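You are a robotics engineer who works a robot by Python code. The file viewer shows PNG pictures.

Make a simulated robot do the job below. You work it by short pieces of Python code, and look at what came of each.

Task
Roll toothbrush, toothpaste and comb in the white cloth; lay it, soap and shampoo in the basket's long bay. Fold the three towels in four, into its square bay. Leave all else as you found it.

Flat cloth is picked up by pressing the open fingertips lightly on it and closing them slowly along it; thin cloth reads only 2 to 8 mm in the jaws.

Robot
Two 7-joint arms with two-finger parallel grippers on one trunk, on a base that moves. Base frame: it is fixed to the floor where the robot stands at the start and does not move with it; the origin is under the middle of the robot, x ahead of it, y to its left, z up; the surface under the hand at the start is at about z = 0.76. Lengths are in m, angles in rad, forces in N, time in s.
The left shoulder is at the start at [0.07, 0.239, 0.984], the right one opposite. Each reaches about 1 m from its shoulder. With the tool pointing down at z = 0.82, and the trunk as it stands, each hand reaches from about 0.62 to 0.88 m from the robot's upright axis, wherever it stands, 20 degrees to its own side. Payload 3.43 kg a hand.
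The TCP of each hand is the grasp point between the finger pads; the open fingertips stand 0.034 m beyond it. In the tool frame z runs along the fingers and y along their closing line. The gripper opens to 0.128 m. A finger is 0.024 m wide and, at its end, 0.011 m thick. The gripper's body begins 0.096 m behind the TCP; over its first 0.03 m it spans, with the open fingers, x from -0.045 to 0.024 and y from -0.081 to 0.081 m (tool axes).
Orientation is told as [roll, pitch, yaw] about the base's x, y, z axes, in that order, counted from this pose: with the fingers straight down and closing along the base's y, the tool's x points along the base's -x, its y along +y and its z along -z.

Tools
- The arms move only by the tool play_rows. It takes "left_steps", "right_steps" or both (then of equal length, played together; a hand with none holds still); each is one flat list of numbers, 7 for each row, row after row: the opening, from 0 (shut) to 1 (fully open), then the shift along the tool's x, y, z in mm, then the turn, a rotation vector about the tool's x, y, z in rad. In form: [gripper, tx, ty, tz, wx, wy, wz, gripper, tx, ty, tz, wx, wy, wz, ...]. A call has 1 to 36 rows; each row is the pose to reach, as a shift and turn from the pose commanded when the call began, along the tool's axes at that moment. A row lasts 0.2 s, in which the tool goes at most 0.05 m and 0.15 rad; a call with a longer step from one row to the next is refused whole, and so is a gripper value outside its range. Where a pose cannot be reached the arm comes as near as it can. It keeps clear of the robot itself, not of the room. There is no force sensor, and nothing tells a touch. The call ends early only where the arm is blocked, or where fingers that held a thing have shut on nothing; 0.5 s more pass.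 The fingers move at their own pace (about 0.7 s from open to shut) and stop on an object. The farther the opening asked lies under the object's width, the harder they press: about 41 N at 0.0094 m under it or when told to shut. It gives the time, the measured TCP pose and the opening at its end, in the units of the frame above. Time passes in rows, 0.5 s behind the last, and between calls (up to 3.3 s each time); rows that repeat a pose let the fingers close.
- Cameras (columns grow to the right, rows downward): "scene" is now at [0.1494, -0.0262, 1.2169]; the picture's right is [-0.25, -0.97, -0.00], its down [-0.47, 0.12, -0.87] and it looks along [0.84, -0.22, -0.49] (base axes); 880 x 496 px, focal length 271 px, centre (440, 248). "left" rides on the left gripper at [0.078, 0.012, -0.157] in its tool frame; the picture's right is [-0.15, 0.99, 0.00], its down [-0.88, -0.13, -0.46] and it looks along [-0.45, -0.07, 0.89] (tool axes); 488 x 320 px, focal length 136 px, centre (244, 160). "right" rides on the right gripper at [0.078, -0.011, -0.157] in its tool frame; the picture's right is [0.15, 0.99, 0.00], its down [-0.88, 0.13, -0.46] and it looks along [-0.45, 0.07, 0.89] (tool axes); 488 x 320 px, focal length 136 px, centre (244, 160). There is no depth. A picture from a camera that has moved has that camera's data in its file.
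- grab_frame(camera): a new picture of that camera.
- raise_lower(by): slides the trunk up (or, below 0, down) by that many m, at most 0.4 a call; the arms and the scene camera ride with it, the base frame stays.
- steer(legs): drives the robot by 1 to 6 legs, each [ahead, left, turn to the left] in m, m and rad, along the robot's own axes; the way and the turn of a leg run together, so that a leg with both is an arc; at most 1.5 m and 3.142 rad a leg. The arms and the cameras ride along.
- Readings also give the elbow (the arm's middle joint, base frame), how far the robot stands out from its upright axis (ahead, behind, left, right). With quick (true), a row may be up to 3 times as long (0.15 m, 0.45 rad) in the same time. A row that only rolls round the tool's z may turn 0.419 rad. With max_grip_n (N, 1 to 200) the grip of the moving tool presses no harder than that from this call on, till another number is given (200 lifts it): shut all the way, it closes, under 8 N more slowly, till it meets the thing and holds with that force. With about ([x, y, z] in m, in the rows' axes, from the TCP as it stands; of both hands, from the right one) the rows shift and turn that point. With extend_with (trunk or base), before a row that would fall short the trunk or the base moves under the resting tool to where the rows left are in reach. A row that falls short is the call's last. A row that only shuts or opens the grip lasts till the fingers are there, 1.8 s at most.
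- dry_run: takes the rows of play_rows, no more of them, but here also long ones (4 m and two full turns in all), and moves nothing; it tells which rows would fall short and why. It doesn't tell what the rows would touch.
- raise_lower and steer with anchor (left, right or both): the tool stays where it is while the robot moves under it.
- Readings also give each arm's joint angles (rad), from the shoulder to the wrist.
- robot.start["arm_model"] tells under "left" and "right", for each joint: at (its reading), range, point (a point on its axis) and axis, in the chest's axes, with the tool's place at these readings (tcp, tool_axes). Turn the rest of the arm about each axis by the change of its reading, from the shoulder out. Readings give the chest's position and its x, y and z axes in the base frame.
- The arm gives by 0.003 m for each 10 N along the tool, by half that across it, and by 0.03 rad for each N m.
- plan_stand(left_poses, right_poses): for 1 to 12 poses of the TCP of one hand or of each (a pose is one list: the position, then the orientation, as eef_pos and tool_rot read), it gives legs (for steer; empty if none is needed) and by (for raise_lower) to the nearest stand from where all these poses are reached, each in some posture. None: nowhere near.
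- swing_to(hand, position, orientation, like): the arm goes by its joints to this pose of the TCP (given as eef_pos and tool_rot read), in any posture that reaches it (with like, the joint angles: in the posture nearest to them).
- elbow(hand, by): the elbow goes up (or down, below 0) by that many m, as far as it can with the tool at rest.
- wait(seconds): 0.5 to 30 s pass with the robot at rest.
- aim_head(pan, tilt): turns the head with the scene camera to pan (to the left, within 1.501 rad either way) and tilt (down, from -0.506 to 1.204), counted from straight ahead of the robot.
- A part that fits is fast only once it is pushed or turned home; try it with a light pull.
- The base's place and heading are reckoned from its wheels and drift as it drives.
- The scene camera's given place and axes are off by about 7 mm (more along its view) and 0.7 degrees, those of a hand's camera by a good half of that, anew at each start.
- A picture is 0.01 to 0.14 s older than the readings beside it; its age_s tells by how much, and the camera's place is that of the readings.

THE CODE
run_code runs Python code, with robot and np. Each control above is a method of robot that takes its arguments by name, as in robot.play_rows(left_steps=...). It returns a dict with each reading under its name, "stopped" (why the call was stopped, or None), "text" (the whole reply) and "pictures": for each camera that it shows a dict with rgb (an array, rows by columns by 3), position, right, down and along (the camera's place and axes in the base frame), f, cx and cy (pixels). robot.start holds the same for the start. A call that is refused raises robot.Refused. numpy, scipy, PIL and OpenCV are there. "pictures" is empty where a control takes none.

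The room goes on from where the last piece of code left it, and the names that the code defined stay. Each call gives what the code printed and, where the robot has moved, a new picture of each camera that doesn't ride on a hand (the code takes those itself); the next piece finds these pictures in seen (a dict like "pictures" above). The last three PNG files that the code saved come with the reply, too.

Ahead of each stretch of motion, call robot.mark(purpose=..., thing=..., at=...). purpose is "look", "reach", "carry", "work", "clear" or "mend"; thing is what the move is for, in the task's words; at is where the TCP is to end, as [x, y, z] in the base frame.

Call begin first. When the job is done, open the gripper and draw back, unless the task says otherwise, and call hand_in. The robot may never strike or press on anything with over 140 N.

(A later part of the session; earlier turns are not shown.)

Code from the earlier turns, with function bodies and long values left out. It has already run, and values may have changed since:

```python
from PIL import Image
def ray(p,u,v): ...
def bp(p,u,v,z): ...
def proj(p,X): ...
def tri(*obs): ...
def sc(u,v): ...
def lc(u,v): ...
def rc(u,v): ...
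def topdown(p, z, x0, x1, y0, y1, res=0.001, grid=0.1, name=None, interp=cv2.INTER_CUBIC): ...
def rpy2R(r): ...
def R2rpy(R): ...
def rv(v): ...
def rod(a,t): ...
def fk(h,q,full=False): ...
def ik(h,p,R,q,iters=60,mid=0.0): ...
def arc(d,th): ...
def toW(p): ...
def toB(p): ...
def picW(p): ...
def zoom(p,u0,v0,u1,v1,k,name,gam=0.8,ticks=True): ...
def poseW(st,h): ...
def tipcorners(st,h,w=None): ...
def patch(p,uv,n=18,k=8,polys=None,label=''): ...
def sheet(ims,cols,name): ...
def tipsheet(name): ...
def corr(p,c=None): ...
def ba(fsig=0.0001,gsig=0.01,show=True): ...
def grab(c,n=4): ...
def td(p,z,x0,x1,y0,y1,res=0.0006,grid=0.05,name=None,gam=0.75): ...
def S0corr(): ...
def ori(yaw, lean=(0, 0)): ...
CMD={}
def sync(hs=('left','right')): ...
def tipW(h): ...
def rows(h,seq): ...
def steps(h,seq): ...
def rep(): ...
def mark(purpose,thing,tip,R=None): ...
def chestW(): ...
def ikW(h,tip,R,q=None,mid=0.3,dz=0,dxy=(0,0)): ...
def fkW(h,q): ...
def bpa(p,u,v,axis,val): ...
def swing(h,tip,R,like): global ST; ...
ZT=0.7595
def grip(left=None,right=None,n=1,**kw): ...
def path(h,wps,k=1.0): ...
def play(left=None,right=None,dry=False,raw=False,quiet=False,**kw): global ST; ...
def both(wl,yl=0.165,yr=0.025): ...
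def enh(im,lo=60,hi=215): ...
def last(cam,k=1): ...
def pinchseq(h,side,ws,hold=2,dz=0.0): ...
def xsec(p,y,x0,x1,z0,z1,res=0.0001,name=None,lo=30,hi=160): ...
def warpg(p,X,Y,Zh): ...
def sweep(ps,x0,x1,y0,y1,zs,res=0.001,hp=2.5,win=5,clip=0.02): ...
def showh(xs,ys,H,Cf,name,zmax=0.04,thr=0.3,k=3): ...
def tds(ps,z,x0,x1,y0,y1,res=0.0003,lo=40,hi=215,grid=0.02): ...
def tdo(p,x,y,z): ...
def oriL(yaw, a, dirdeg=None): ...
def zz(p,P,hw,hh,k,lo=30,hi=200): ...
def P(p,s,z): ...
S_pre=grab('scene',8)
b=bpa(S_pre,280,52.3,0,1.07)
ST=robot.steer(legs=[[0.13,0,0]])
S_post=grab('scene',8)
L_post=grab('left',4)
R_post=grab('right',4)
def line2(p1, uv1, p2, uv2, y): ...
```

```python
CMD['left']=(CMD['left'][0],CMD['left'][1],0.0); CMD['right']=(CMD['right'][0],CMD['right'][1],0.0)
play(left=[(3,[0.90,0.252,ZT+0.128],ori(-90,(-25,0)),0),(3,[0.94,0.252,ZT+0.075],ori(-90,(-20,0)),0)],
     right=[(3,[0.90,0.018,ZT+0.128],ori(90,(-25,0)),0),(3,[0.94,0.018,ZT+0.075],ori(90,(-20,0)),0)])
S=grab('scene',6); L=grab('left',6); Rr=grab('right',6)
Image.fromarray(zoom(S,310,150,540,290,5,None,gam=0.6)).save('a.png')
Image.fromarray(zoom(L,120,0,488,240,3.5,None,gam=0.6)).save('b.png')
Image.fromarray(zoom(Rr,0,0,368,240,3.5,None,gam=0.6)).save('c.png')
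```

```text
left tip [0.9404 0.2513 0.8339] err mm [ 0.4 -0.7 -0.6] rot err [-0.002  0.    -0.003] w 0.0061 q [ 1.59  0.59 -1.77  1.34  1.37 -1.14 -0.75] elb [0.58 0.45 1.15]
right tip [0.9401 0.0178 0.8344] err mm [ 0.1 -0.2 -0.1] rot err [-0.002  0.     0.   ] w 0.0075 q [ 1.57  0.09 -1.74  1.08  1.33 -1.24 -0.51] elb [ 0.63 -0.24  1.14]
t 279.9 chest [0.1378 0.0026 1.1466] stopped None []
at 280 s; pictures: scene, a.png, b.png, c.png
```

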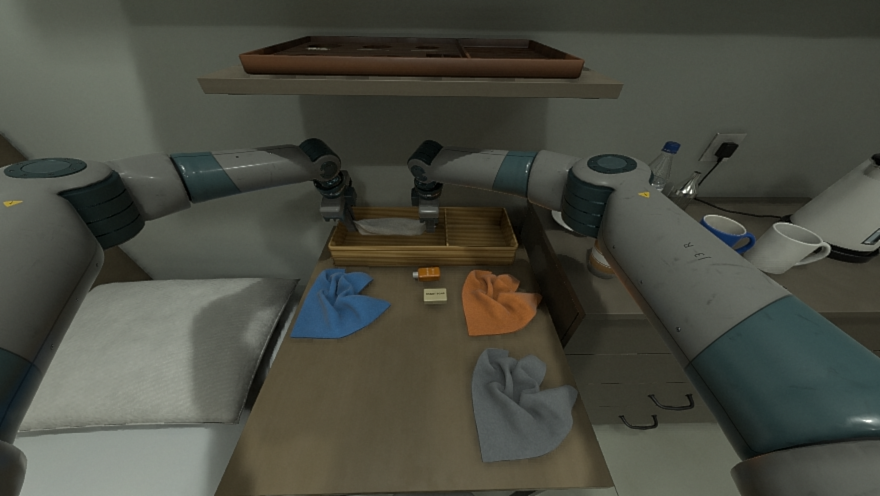

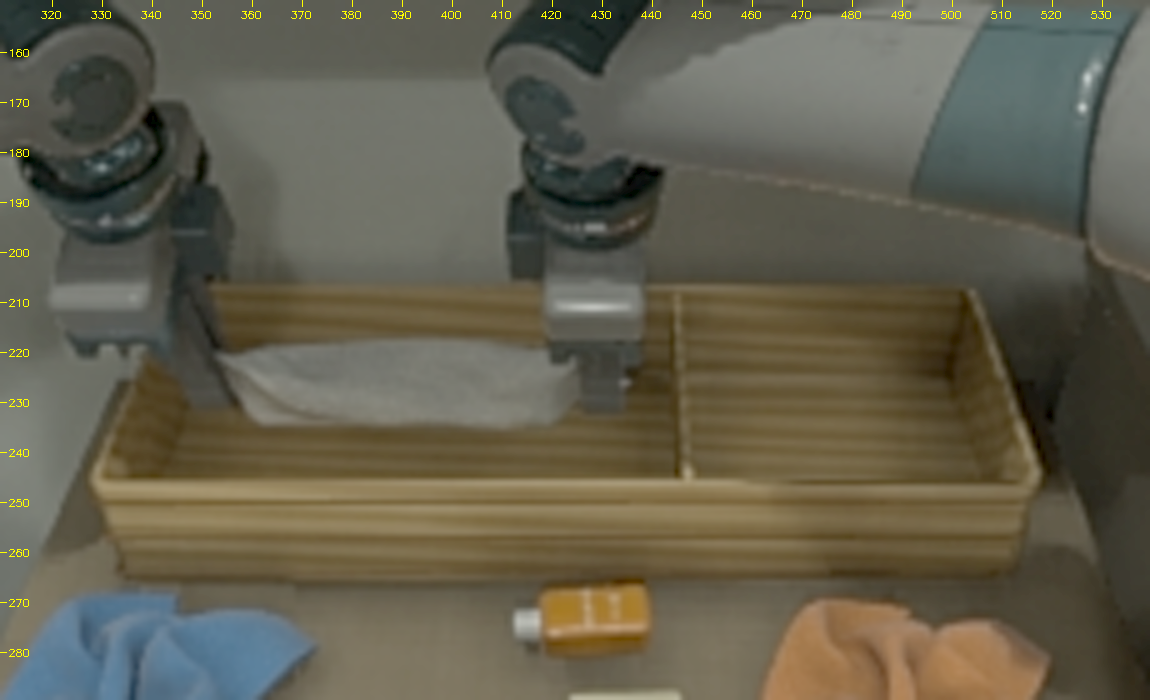

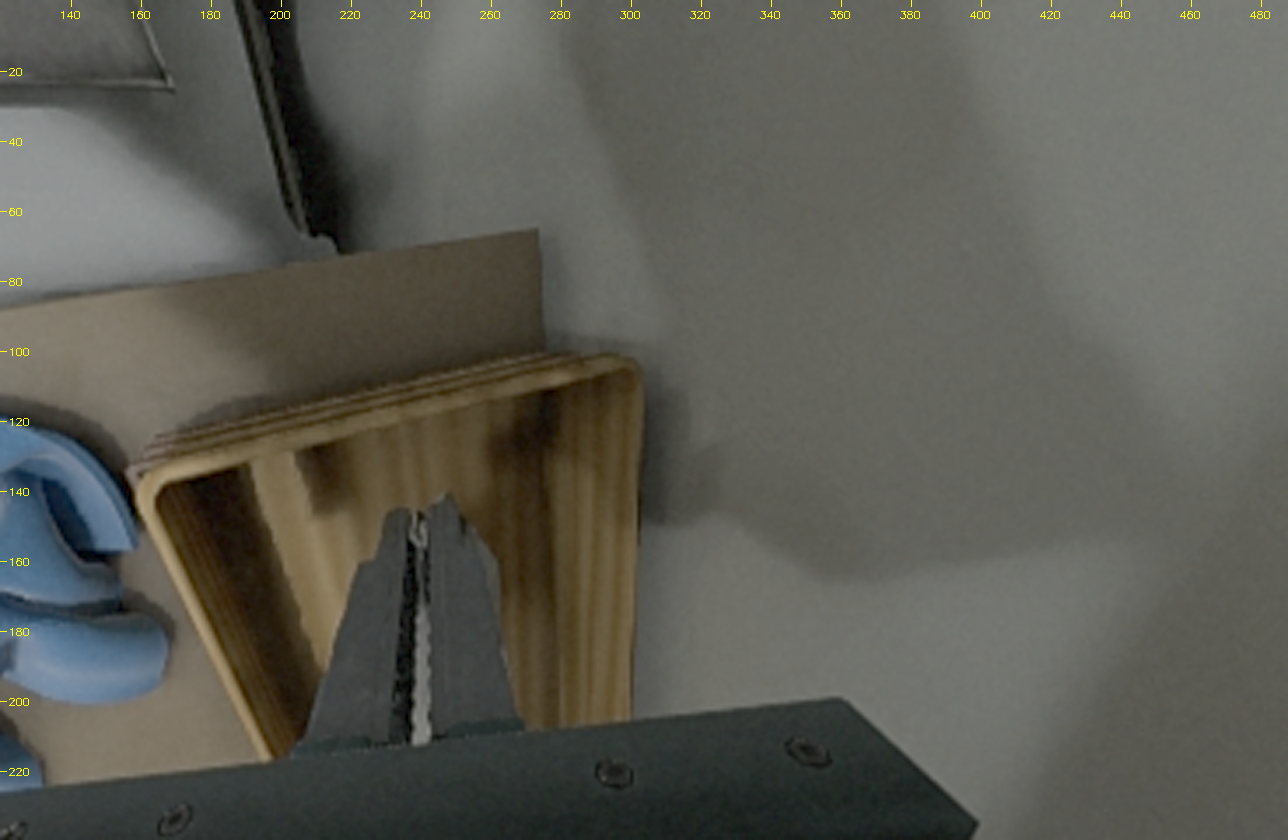

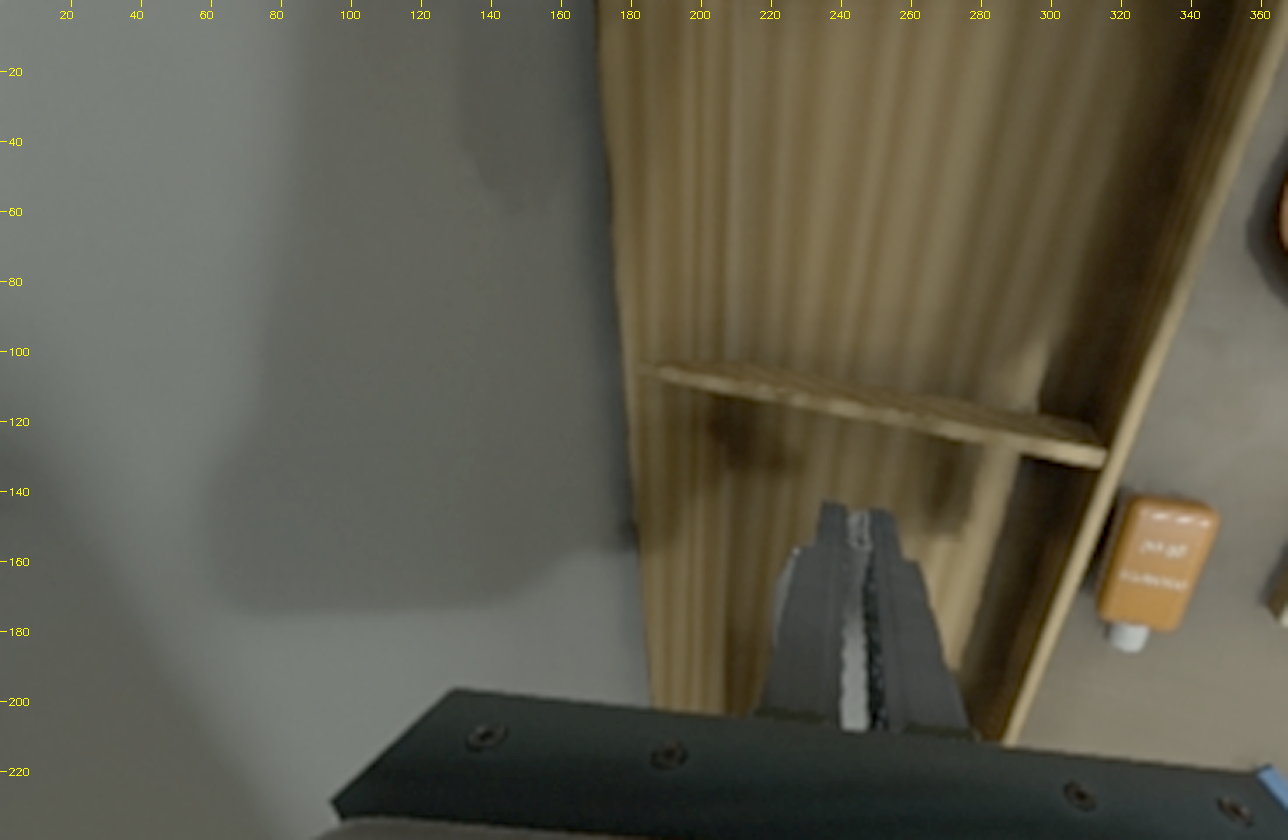

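```python
xs=np.arange(0.90,1.02,0.0005); ys=np.arange(-0.13,-0.06,0.002); X,Y=np.meshgrid(xs,ys,indexing='ij')
from scipy.ndimage import gaussian_filter1d as gf
for pa,pb,n in((R_post,Rr,'rr'),(S_post,Rr,'sr')):
    out=[]
    for z in np.arange(-0.005,0.03,0.001):
        a=warpg(pa,X,Y,ZT+z).mean(1); b=warpg(pb,X,Y,ZT+z).mean(1); a=a-gf(a,12); b=b-gf(b,12)
        out.append((round(z,3),round(float(np.corrcoef(a,b)[0,1]),2)))
    print(n,[(float(a),b) for a,b in out])
print('floor/back',line2(R_post,(182,40),Rr,(207,40),0))
```

```text
rr [(-0.005, -0.19), (-0.004, -0.08), (-0.003, 0.04), (-0.002, 0.16), (-0.001, 0.27), (0.0, 0.39), (0.001, 0.5), (0.002, 0.61), (0.003, 0.71), (0.004, 0.8), (0.005, 0.88), (0.006, 0.93), (0.007, 0.96), (0.008, 0.97), (0.009, 0.96), (0.01, 0.92), (0.011, 0.87), (0.012, 0.79), (0.013, 0.7), (0.014, 0.59), (0.015, 0.47), (0.016, 0.35), (0.017, 0.23), (0.018, 0.1), (0.019, -0.02), (0.02, -0.15), (0.021, -0.28), (0.022, -0.4), (0.023, -0.51), (0.024, -0.61), (0.025, -0.69), (0.026, -0.75), (0.027, -0.79), (0.028, -0.81), (0.029, -0.8)]
sr [(-0.005, -0.29), (-0.004, -0.18), (-0.003, -0.05), (-0.002, 0.07), (-0.001, 0.18), (0.0, 0.28), (0.001, 0.37), (0.002, 0.43), (0.003, 0.47), (0.004, 0.49), (0.005, 0.49), (0.006, 0.46), (0.007, 0.41), (0.008, 0.34), (0.009, 0.25), (0.01, 0.14), (0.011, 0.02), (0.012, -0.1), (0.013, -0.21), (0.014, -0.31), (0.015, -0.39), (0.016, -0.45), (0.017, -0.49), (0.018, -0.5), (0.019, -0.49), (0.02, -0.44), (0.021, -0.36), (0.022, -0.26), (0.023, -0.14), (0.024, -0.02), (0.025, 0.1), (0.026, 0.2), (0.027, 0.27), (0.028, 0.32), (0.029, 0.33)]
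floor/back (np.float64(1.056), np.float64(0.0011))
at 280 s; pictures: none, as the robot has not moved
```

```python
wl=[(2,0.943,0.046,-19,0),(3,0.965,0.028,-19,0),(3,0.985,0.019,-19,0),(1,0.987,0.016,-19,0)]
play(**both(wl,0.251,0.019))
S=grab('scene',6); L=grab('left',6); Rr=grab('right',6)
Image.fromarray(zoom(S,320,190,460,270,9,None,gam=0.6)).save('a.png')
Image.fromarray(zoom(L,170,90,320,220,6,None,gam=0.5)).save('b.png')
Image.fromarray(zoom(Rr,170,90,320,220,6,None,gam=0.5)).save('c.png')
```

```text
left tip [0.987  0.2505 0.7759] err mm [ 0.  -0.5  0.4] rot err [-0.002 -0.007 -0.003] w 0.0061 q [ 1.48  0.46 -1.73  1.04  1.4  -1.07 -0.92] elb [0.6  0.4  1.11]
right tip [0.9877 0.0197 0.7754] err mm [ 0.7  0.7 -0.1] rot err [-0.003  0.002  0.   ] w 0.0075 q [ 1.45 -0.08 -1.7   0.64  1.35 -1.16 -0.78] elb [ 0.62 -0.17  1.09]
t 283.1 chest [0.1383 0.0028 1.1465] stopped None []
at 283 s; pictures: scene, a.png, b.png, c.png
```

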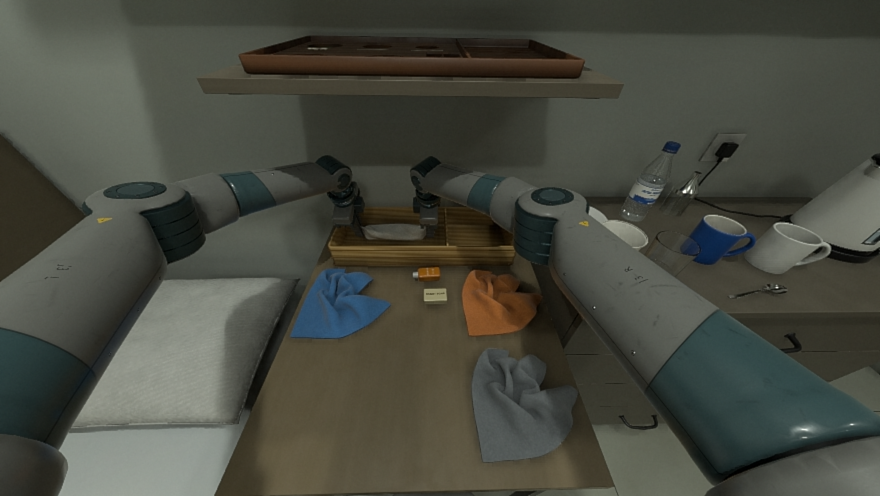

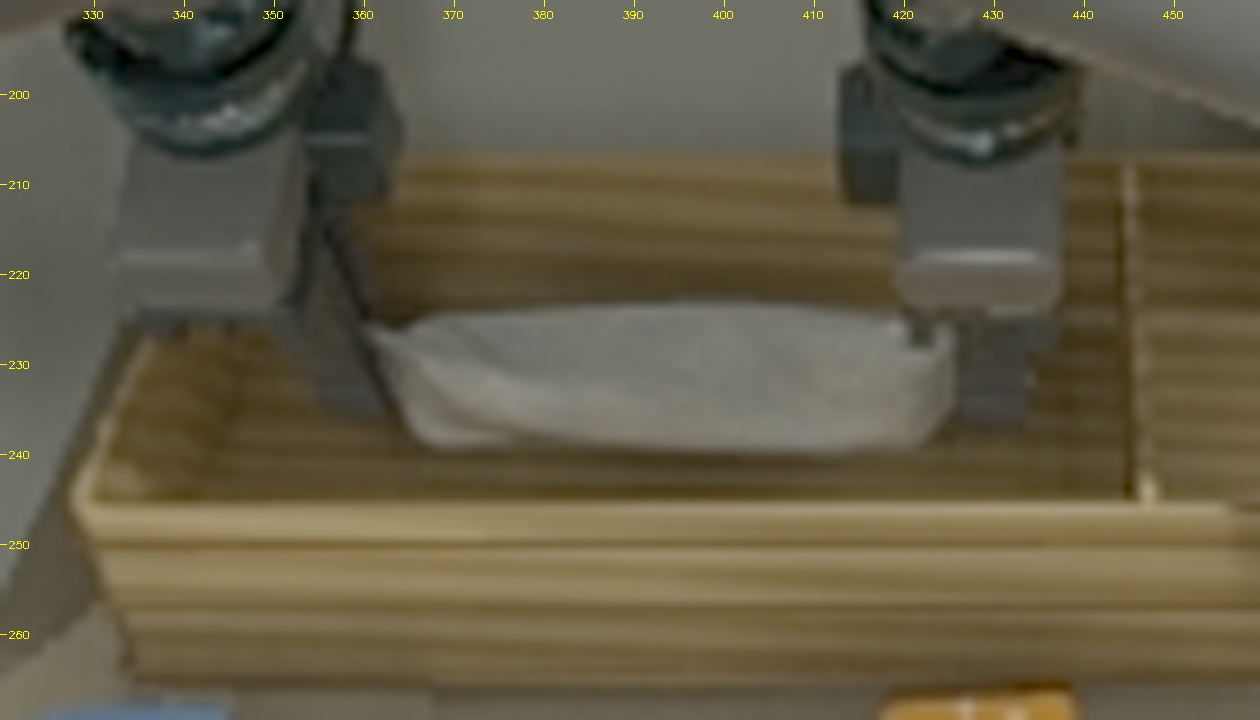

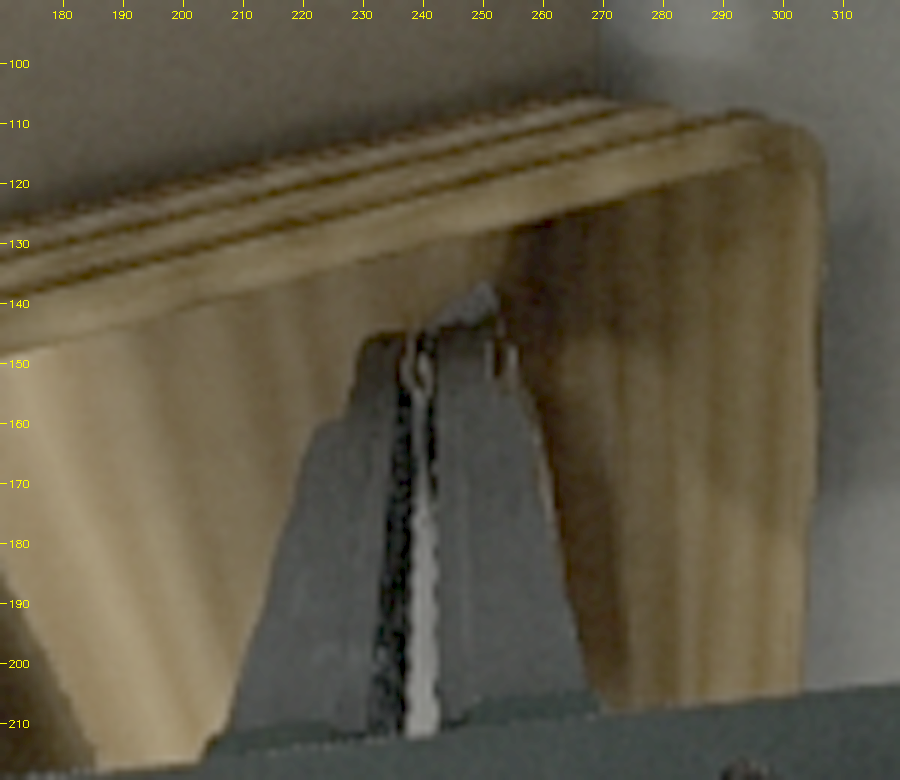

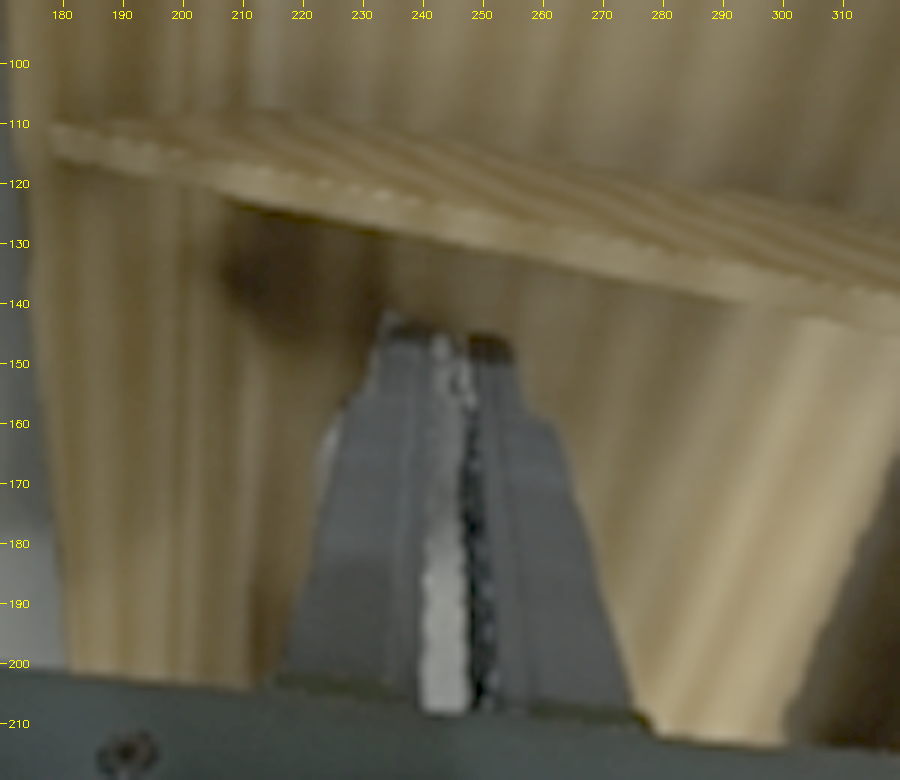

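```python
mark('clear','white cloth roll',[0.93,0.0,ZT+0.12],ori(90,(-19,0)))
RL=CMD['left'][1]; RR=CMD['right'][1]
play(left=[(3,[0.987,0.252,ZT+0.02],None,0.036),(2,[0.984,0.264,ZT+0.032],None,0.04),(3,[0.955,0.264,ZT+0.115],None,0.04)],
     right=[(3,[0.987,0.018,ZT+0.02],None,0.036),(2,[0.984,0.006,ZT+0.032],None,0.04),(3,[0.955,0.004,ZT+0.115],None,0.04)],max_grip_n=200)
S=grab('scene',8); L=grab('left',8); Rr=grab('right',8)
Image.fromarray(zoom(S,320,190,460,270,9,None,gam=0.6)).save('a.png')
Image.fromarray(zoom(L,170,90,320,220,6,None,gam=0.5)).save('b.png')
Image.fromarray(zoom(Rr,170,90,320,220,6,None,gam=0.5)).save('c.png')
```

```text
left tip [0.9549 0.264  0.8748] err mm [-0.1 -0.   0.3] rot err [-0.005  0.004 -0.003] w 0.0403 q [ 1.63  0.58 -1.73  1.25  1.44 -1.21 -0.86] elb [0.58 0.45 1.16]
right tip [0.9553 0.0047 0.875 ] err mm [0.3 0.7 0.5] rot err [-0.    -0.    -0.002] w 0.0403 q [ 1.6   0.09 -1.69  1.01  1.39 -1.29 -0.6 ] elb [ 0.63 -0.24  1.16]
t 290.8 chest [0.1381 0.0028 1.147 ] stopped None []
at 291 s; pictures: scene, a.png, b.png, c.png
```

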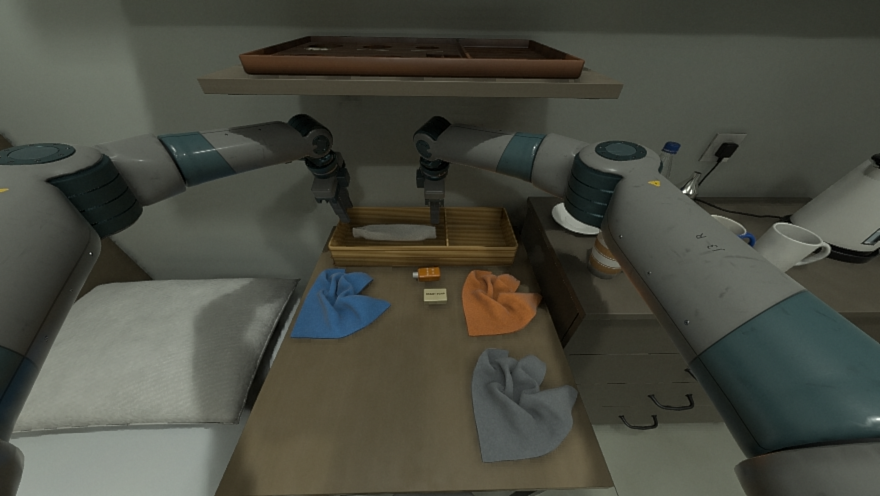

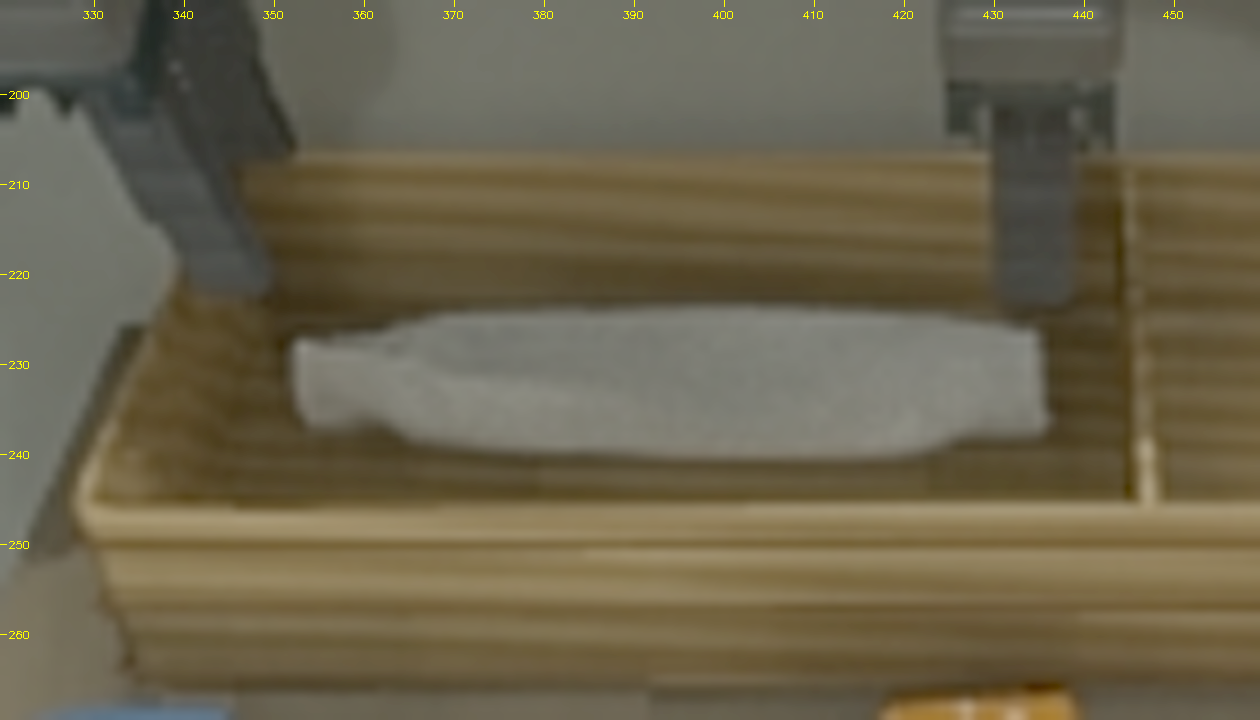

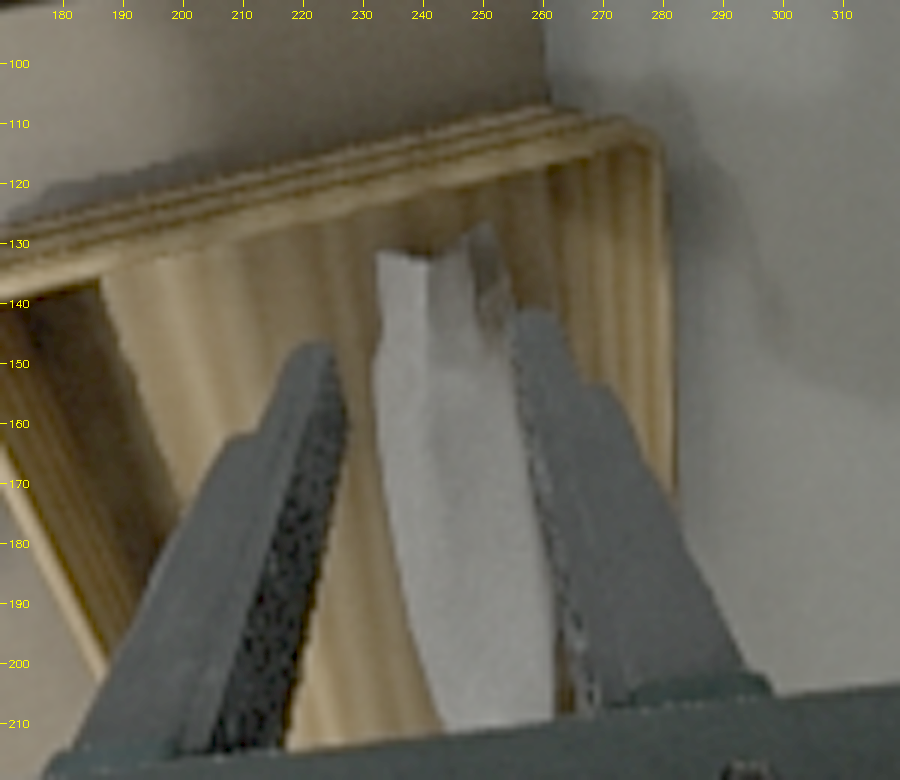

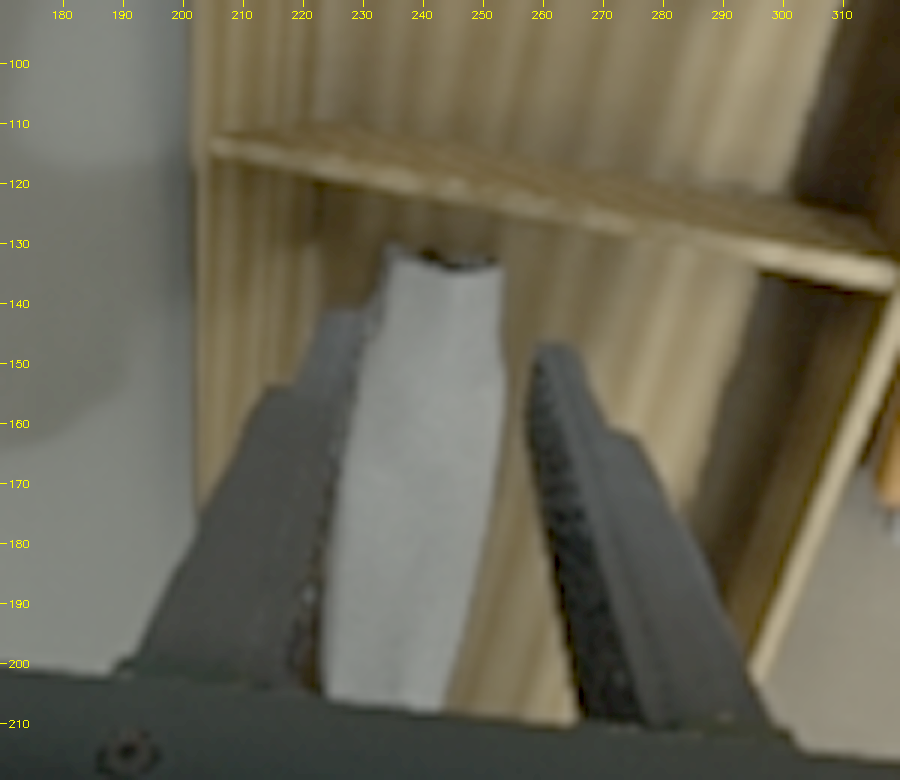

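```python
S_roll,L_roll,R_roll=S,L,Rr
ims=[enh(td(p,ZT+z,0.70,0.86,-0.05,0.10,res=0.0003,grid=0.02),20,220) for z in (0.018,0.012) for p in (S,R_post)]
sheet(ims,2,'a.png')
ims=[enh(td(p,ZT+0.025,0.84,1.07,-0.06,0.32,res=0.0006,grid=0.02),20,180) for p in (S,L,Rr)]
sheet(ims,2,'b.png')
print(tri((S,424,288.7),(R_post,290,148.5)),tri((S,446.3,288.7),(R_post,297.5,119.7)))
```

```text
(array([0.7527, 0.0322, 0.7802]), [array([-0.1, -0.1]), array([ 0.1, -0.1])]) (array([ 0.7556, -0.0266,  0.7776]), [array([-0.4, -0.1]), array([ 0.3, -0.5])])
at 291 s; pictures: a.png, b.png
```

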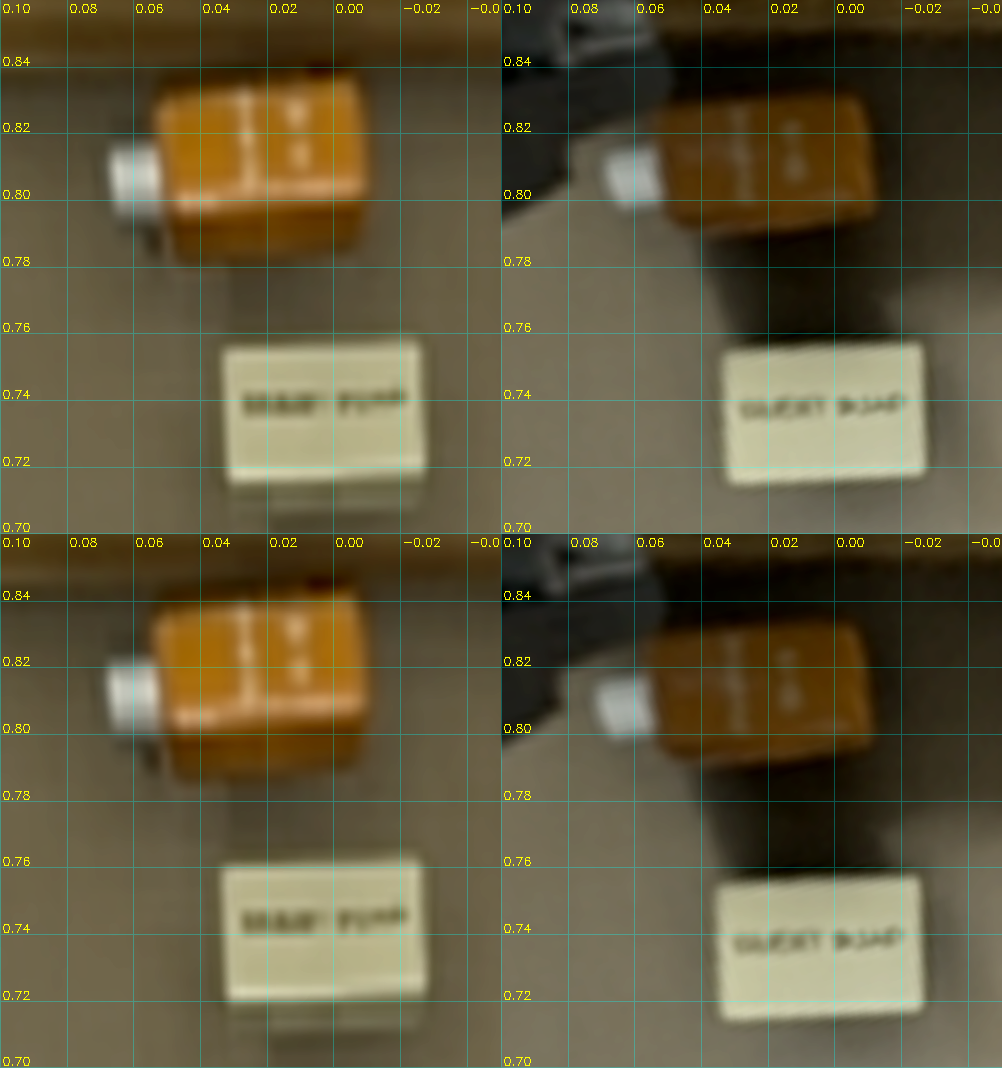

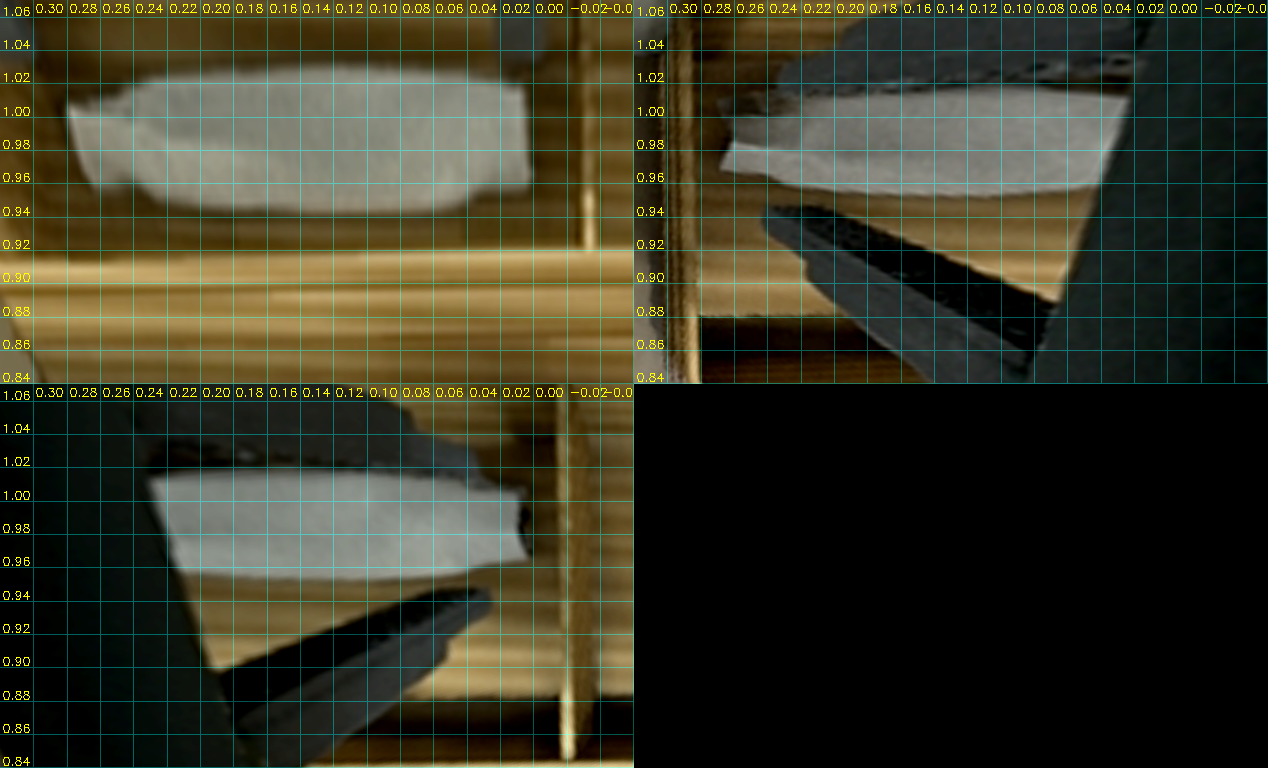

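```python
mark('reach','soap',[0.736,0.0025,ZT+0.003])
play(left=[(5,[0.83,0.19,ZT+0.115],ori(-52,(-12,0)),0.06),(7,[0.738,0.008,ZT+0.06],ori(3),0.078),(2,[0.736,0.0025,ZT+0.025],None,0.078),(2,[0.736,0.0025,ZT+0.003],None,0.078)],
     right=[(5,[0.86,-0.12,ZT+0.12],ori(52,(-12,0)),0.07),(7,[0.80,-0.19,ZT+0.11],ori(6.5),0.096)])
grip(left=0.0,n=1,max_grip_n=10)
S=grab('scene',4); L=grab('left',4)
Image.fromarray(zoom(L,170,90,320,220,6,None,gam=0.6)).save('b.png')
```

```text
left tip [0.7363 0.0024 0.7623] err mm [ 0.3 -0.1 -0.2] rot err [ 0.     0.    -0.001] w 0.0783 q [ 1.5   0.25 -1.76  1.57  1.49 -1.36  1.39] elb [0.62 0.32 1.11]
right tip [ 0.8002 -0.1895  0.8694] err mm [ 0.2  0.5 -0.1] rot err [-0.     0.    -0.001] w 0.0943 q [ 1.61  0.58 -1.65  1.55  1.6  -1.52  0.86] elb [ 0.58 -0.45  1.16]
t 295.5 chest [0.1376 0.0008 1.1446] stopped None []
left tip [0.7362 0.0022 0.7624] err mm [ 0.2 -0.3 -0.1] rot err [ 0.004 -0.005 -0.001] w 0.0594 q [ 1.5   0.25 -1.76  1.58  1.49 -1.36  1.4 ] elb [0.62 0.31 1.11]
right tip [ 0.8001 -0.1896  0.8694] err mm [ 0.1  0.4 -0.1] rot err [-0.     0.    -0.001] w 0.0943 q [ 1.61  0.58 -1.65  1.55  1.6  -1.52  0.86] elb [ 0.58 -0.45  1.16]
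t 297.3 chest [0.1375 0.0007 1.1446] stopped None []
at 297 s; pictures: scene, b.png
```

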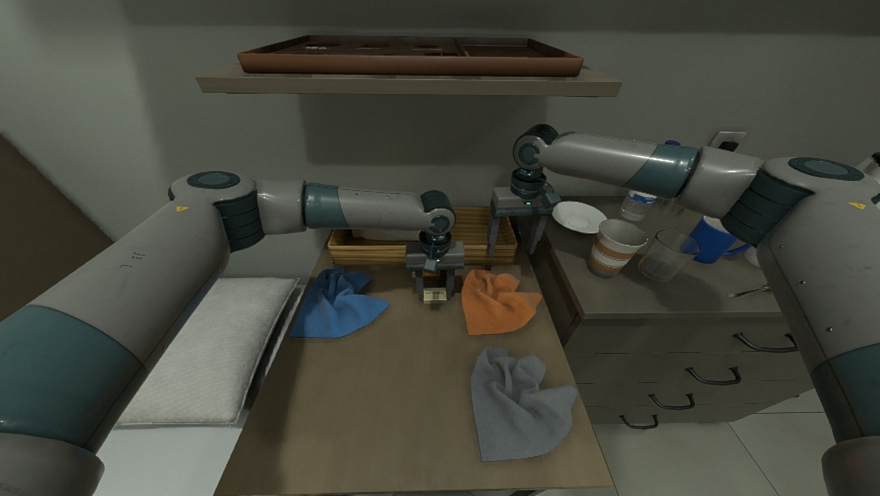

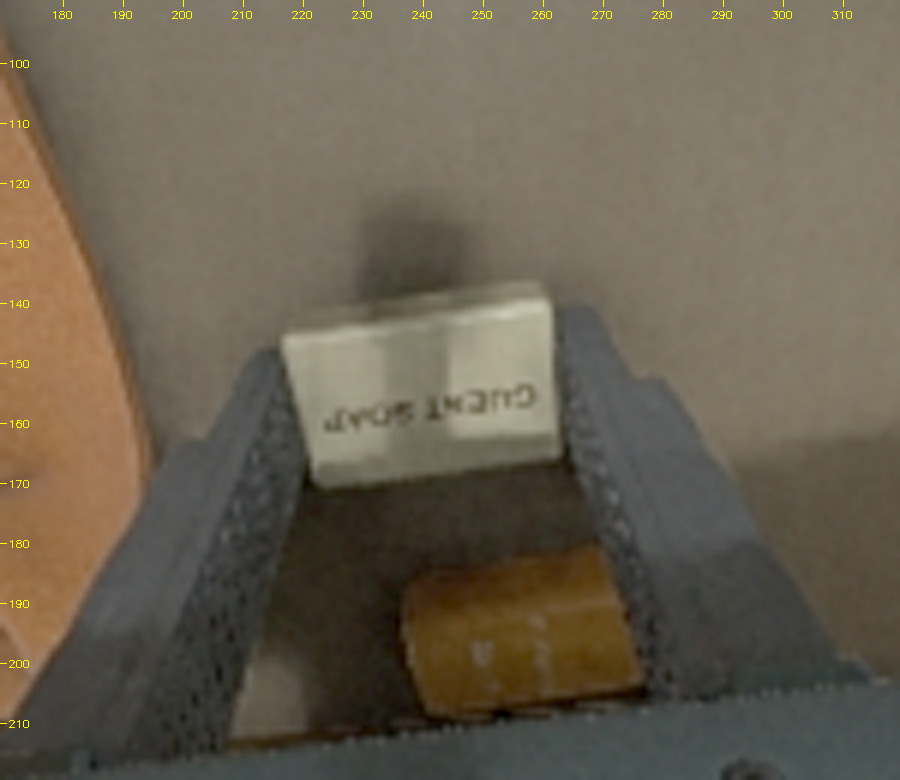

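```python
mark('carry','soap',[0.907,0.215,ZT+0.012])
play(left=[(2,[0.74,0.02,ZT+0.05],None,0),(4,[0.81,0.16,ZT+0.105],ori(1),0),(3,[0.905,0.215,ZT+0.10],ori(0),0),(3,[0.907,0.215,ZT+0.03],None,0),(2,[0.907,0.215,ZT+0.012],None,0)],
     right=[(4,[0.80,-0.17,ZT+0.10],None,0.096),(5,[0.811,0.015,ZT+0.07],None,0.096),(3,[0.811,0.0295,ZT+0.03],None,0.096),(2,[0.811,0.0295,ZT+0.003],None,0.096)])
S=grab('scene',4); L=grab('left',4); Rr=grab('right',4)
Image.fromarray(zoom(L,150,90,340,220,5,None,gam=0.6)).save('b.png')
Image.fromarray(zoom(Rr,150,90,340,220,5,None,gam=0.6)).save('c.png')
```

```text
left tip [0.9072 0.2149 0.7712] err mm [ 0.2 -0.1 -0.3] rot err [-0.003 -0.     0.005] w 0.0594 q [ 1.49  0.39 -1.71  0.98  1.6  -1.38  0.6 ] elb [0.61 0.37 1.11]
right tip [0.8118 0.0299 0.7625] err mm [0.8 0.4 0. ] rot err [-0.002 -0.    -0.001] w 0.0943 q [ 1.46  0.11 -1.69  1.2   1.51 -1.4   0.99] elb [ 0.63 -0.25  1.09]
t 301.4 chest [0.1381 0.0024 1.1442] stopped None []
at 301 s; pictures: scene, b.png, c.png
```

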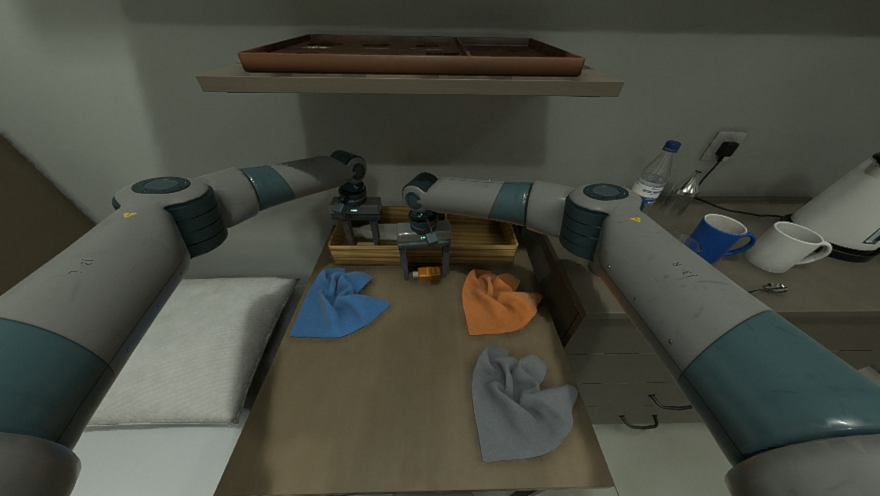

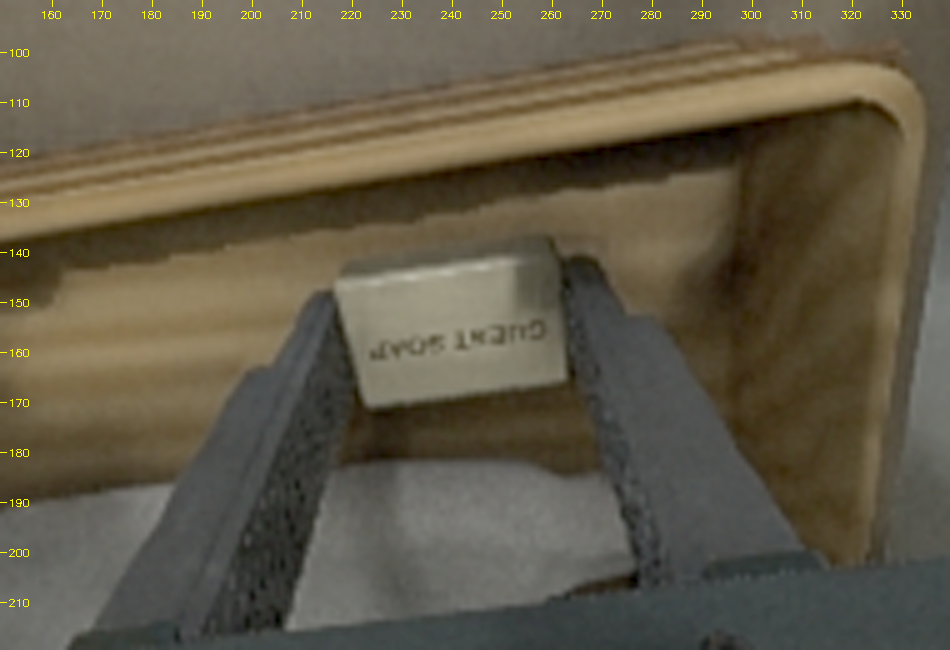

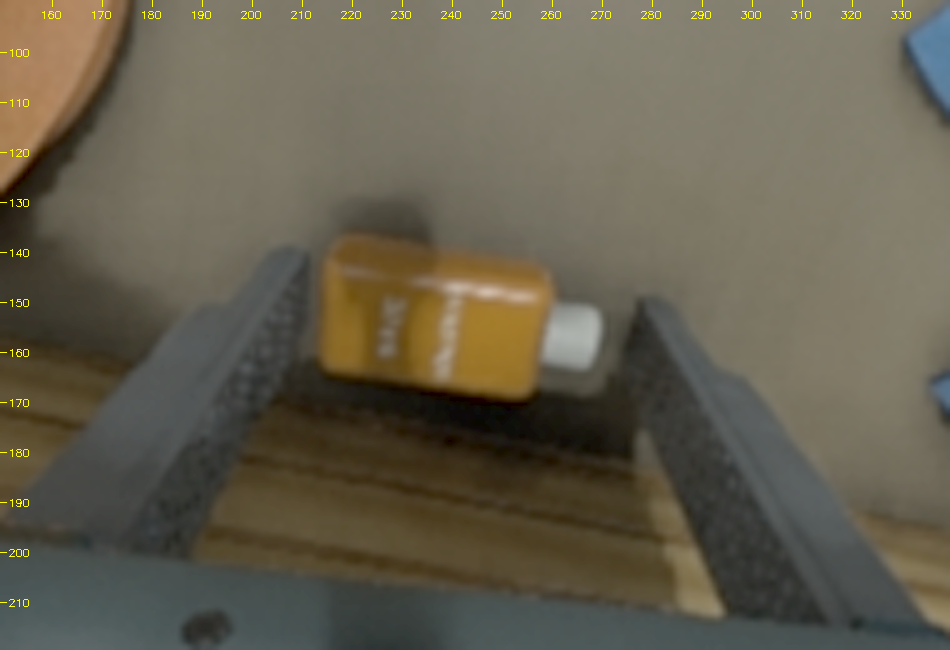

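```python
mark('reach','shampoo',[0.811,0.0295,ZT+0.003])
grip(left=0.076,right=0.0,n=1,max_grip_n=10)
print(ST['left_gripper_width'],ST['right_gripper_width'])
if ST['right_gripper_width']>0.06 and ST['left_gripper_width']>0.066:
    mark('carry','shampoo',[0.907,0.06,ZT+0.012])
    play(left=[(3,[0.905,0.215,ZT+0.105],None,0.076),(5,[0.78,0.29,ZT+0.11],ori(-35),0.06),(7,[0.645,0.327,ZT+0.08],ori(-90),0.036)],
         right=[(2,[0.808,0.03,ZT+0.04],None,0),(3,[0.815,0.04,ZT+0.10],ori(4),0),(3,[0.90,0.06,ZT+0.105],ori(0),0),(4,[0.907,0.06,ZT+0.035],None,0),(3,[0.907,0.06,ZT+0.012],None,0)])
S=grab('scene',6); L=grab('left',6); Rr=grab('right',4)
Image.fromarray(zoom(L,120,40,380,220,4.5,None,gam=0.6)).save('b.png')
Image.fromarray(zoom(Rr,150,90,420,220,4.5,None,gam=0.6)).save('c.png')
```

```text
left tip [0.9073 0.2145 0.7718] err mm [ 0.3 -0.5  0.3] rot err [-0.004  0.002 -0.003] w 0.0763 q [ 1.49  0.39 -1.7   0.98  1.6  -1.38  0.59] elb [0.61 0.37 1.11]
right tip [0.812  0.0296 0.7621] err mm [ 1.   0.1 -0.4] rot err [-0.002  0.003 -0.001] w 0.0754 q [ 1.46  0.1  -1.69  1.2   1.51 -1.41  0.99] elb [ 0.63 -0.25  1.09]
t 303.3 chest [0.1379 0.0025 1.1442] stopped None []
0.0763 0.0754
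rows 17 k 1.08 max step {'left': array([0.041, 0.148]), 'right': array([0.034, 0.025])} right hand would fall short: row 14, 15, 16, 17 (row 14: the arm is stretched; short by 0.01 m and 0.0 rad; the last pose is in reach with the trunk moved by -0.05 m; with extend_with the robot looks for a place from which the rows are in reach)
Traceback (most recent call last):
  File "code115", line 7, in <module>
    play(left=[(3,[0.905,0.215,ZT+0.105],None,0.076),(5,[0.78,0.29,ZT+0.11],ori(-35),0.06),(7,[0.645,0.327,ZT+0.08],ori(-90),0.036)],
    ~~~~^^^^^^^^^^^^^^^^^^^^^^^^^^^^^^^^^^^^^^^^^^^^^^^^^^^^^^^^^^^^^^^^^^^^^^^^^^^^^^^^^^^^^^^^^^^^^^^^^^^^^^^^^^^^^^^^^^^^^^^^^^^^^
  File "code19", line 28, in play
    if not dry: raise RuntimeError('not played')
                ^^^^^^^^^^^^^^^^^^^^^^^^^^^^^^^^
RuntimeError: not played
at 303 s; pictures: scene
```

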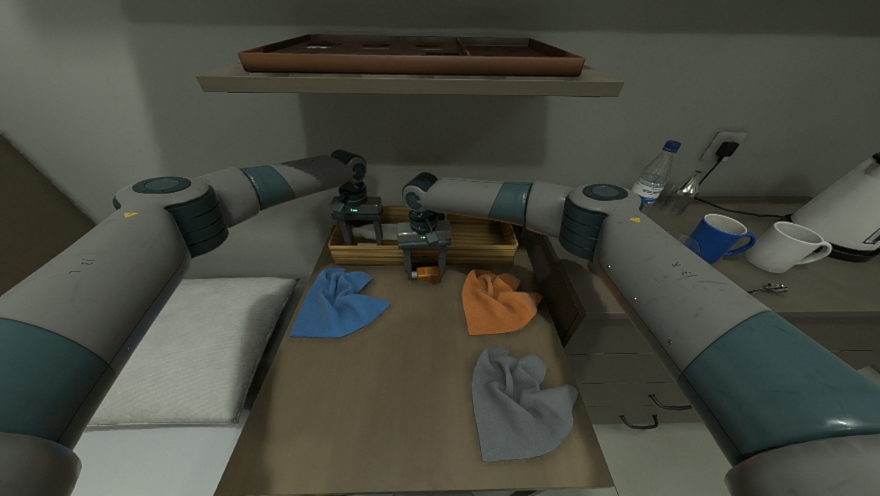

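```python
mark('carry','shampoo',[0.906,0.056,ZT+0.0135])
play(left=[(3,[0.905,0.215,ZT+0.105],None,0.076),(5,[0.78,0.29,ZT+0.11],ori(-35),0.06),(8,[0.645,0.327,ZT+0.08],ori(-90),0.036)],
     right=[(2,[0.808,0.03,ZT+0.04],None,0),(3,[0.815,0.04,ZT+0.10],ori(4,(-3,0)),0),(3,[0.90,0.056,ZT+0.105],ori(0,(-6,0)),0),(4,[0.906,0.056,ZT+0.035],None,0),(3,[0.906,0.056,ZT+0.0135],None,0)])
S=grab('scene',6); L=grab('left',6); Rr=grab('right',4)
Image.fromarray(zoom(L,120,40,380,220,4.5,None,gam=0.6)).save('b.png')
Image.fromarray(zoom(Rr,150,90,420,220,4.5,None,gam=0.6)).save('c.png')
```

```text
left tip [0.6446 0.3271 0.8391] err mm [-0.4  0.1 -0.4] rot err [-0.002 -0.004  0.004] w 0.0374 q [ 1.6   1.06 -1.71  2.1   1.52 -1.46 -0.52] elb [0.44 0.6  1.15]
right tip [0.9075 0.0567 0.7723] err mm [ 1.5  0.7 -0.7] rot err [-0.003 -0.001  0.004] w 0.0754 q [ 1.46 -0.1  -1.67  0.71  1.48 -1.35  0.83] elb [ 0.62 -0.16  1.09]
t 307.0 chest [0.1373 0.0036 1.1441] stopped None []
at 307 s; pictures: scene, b.png, c.png
```

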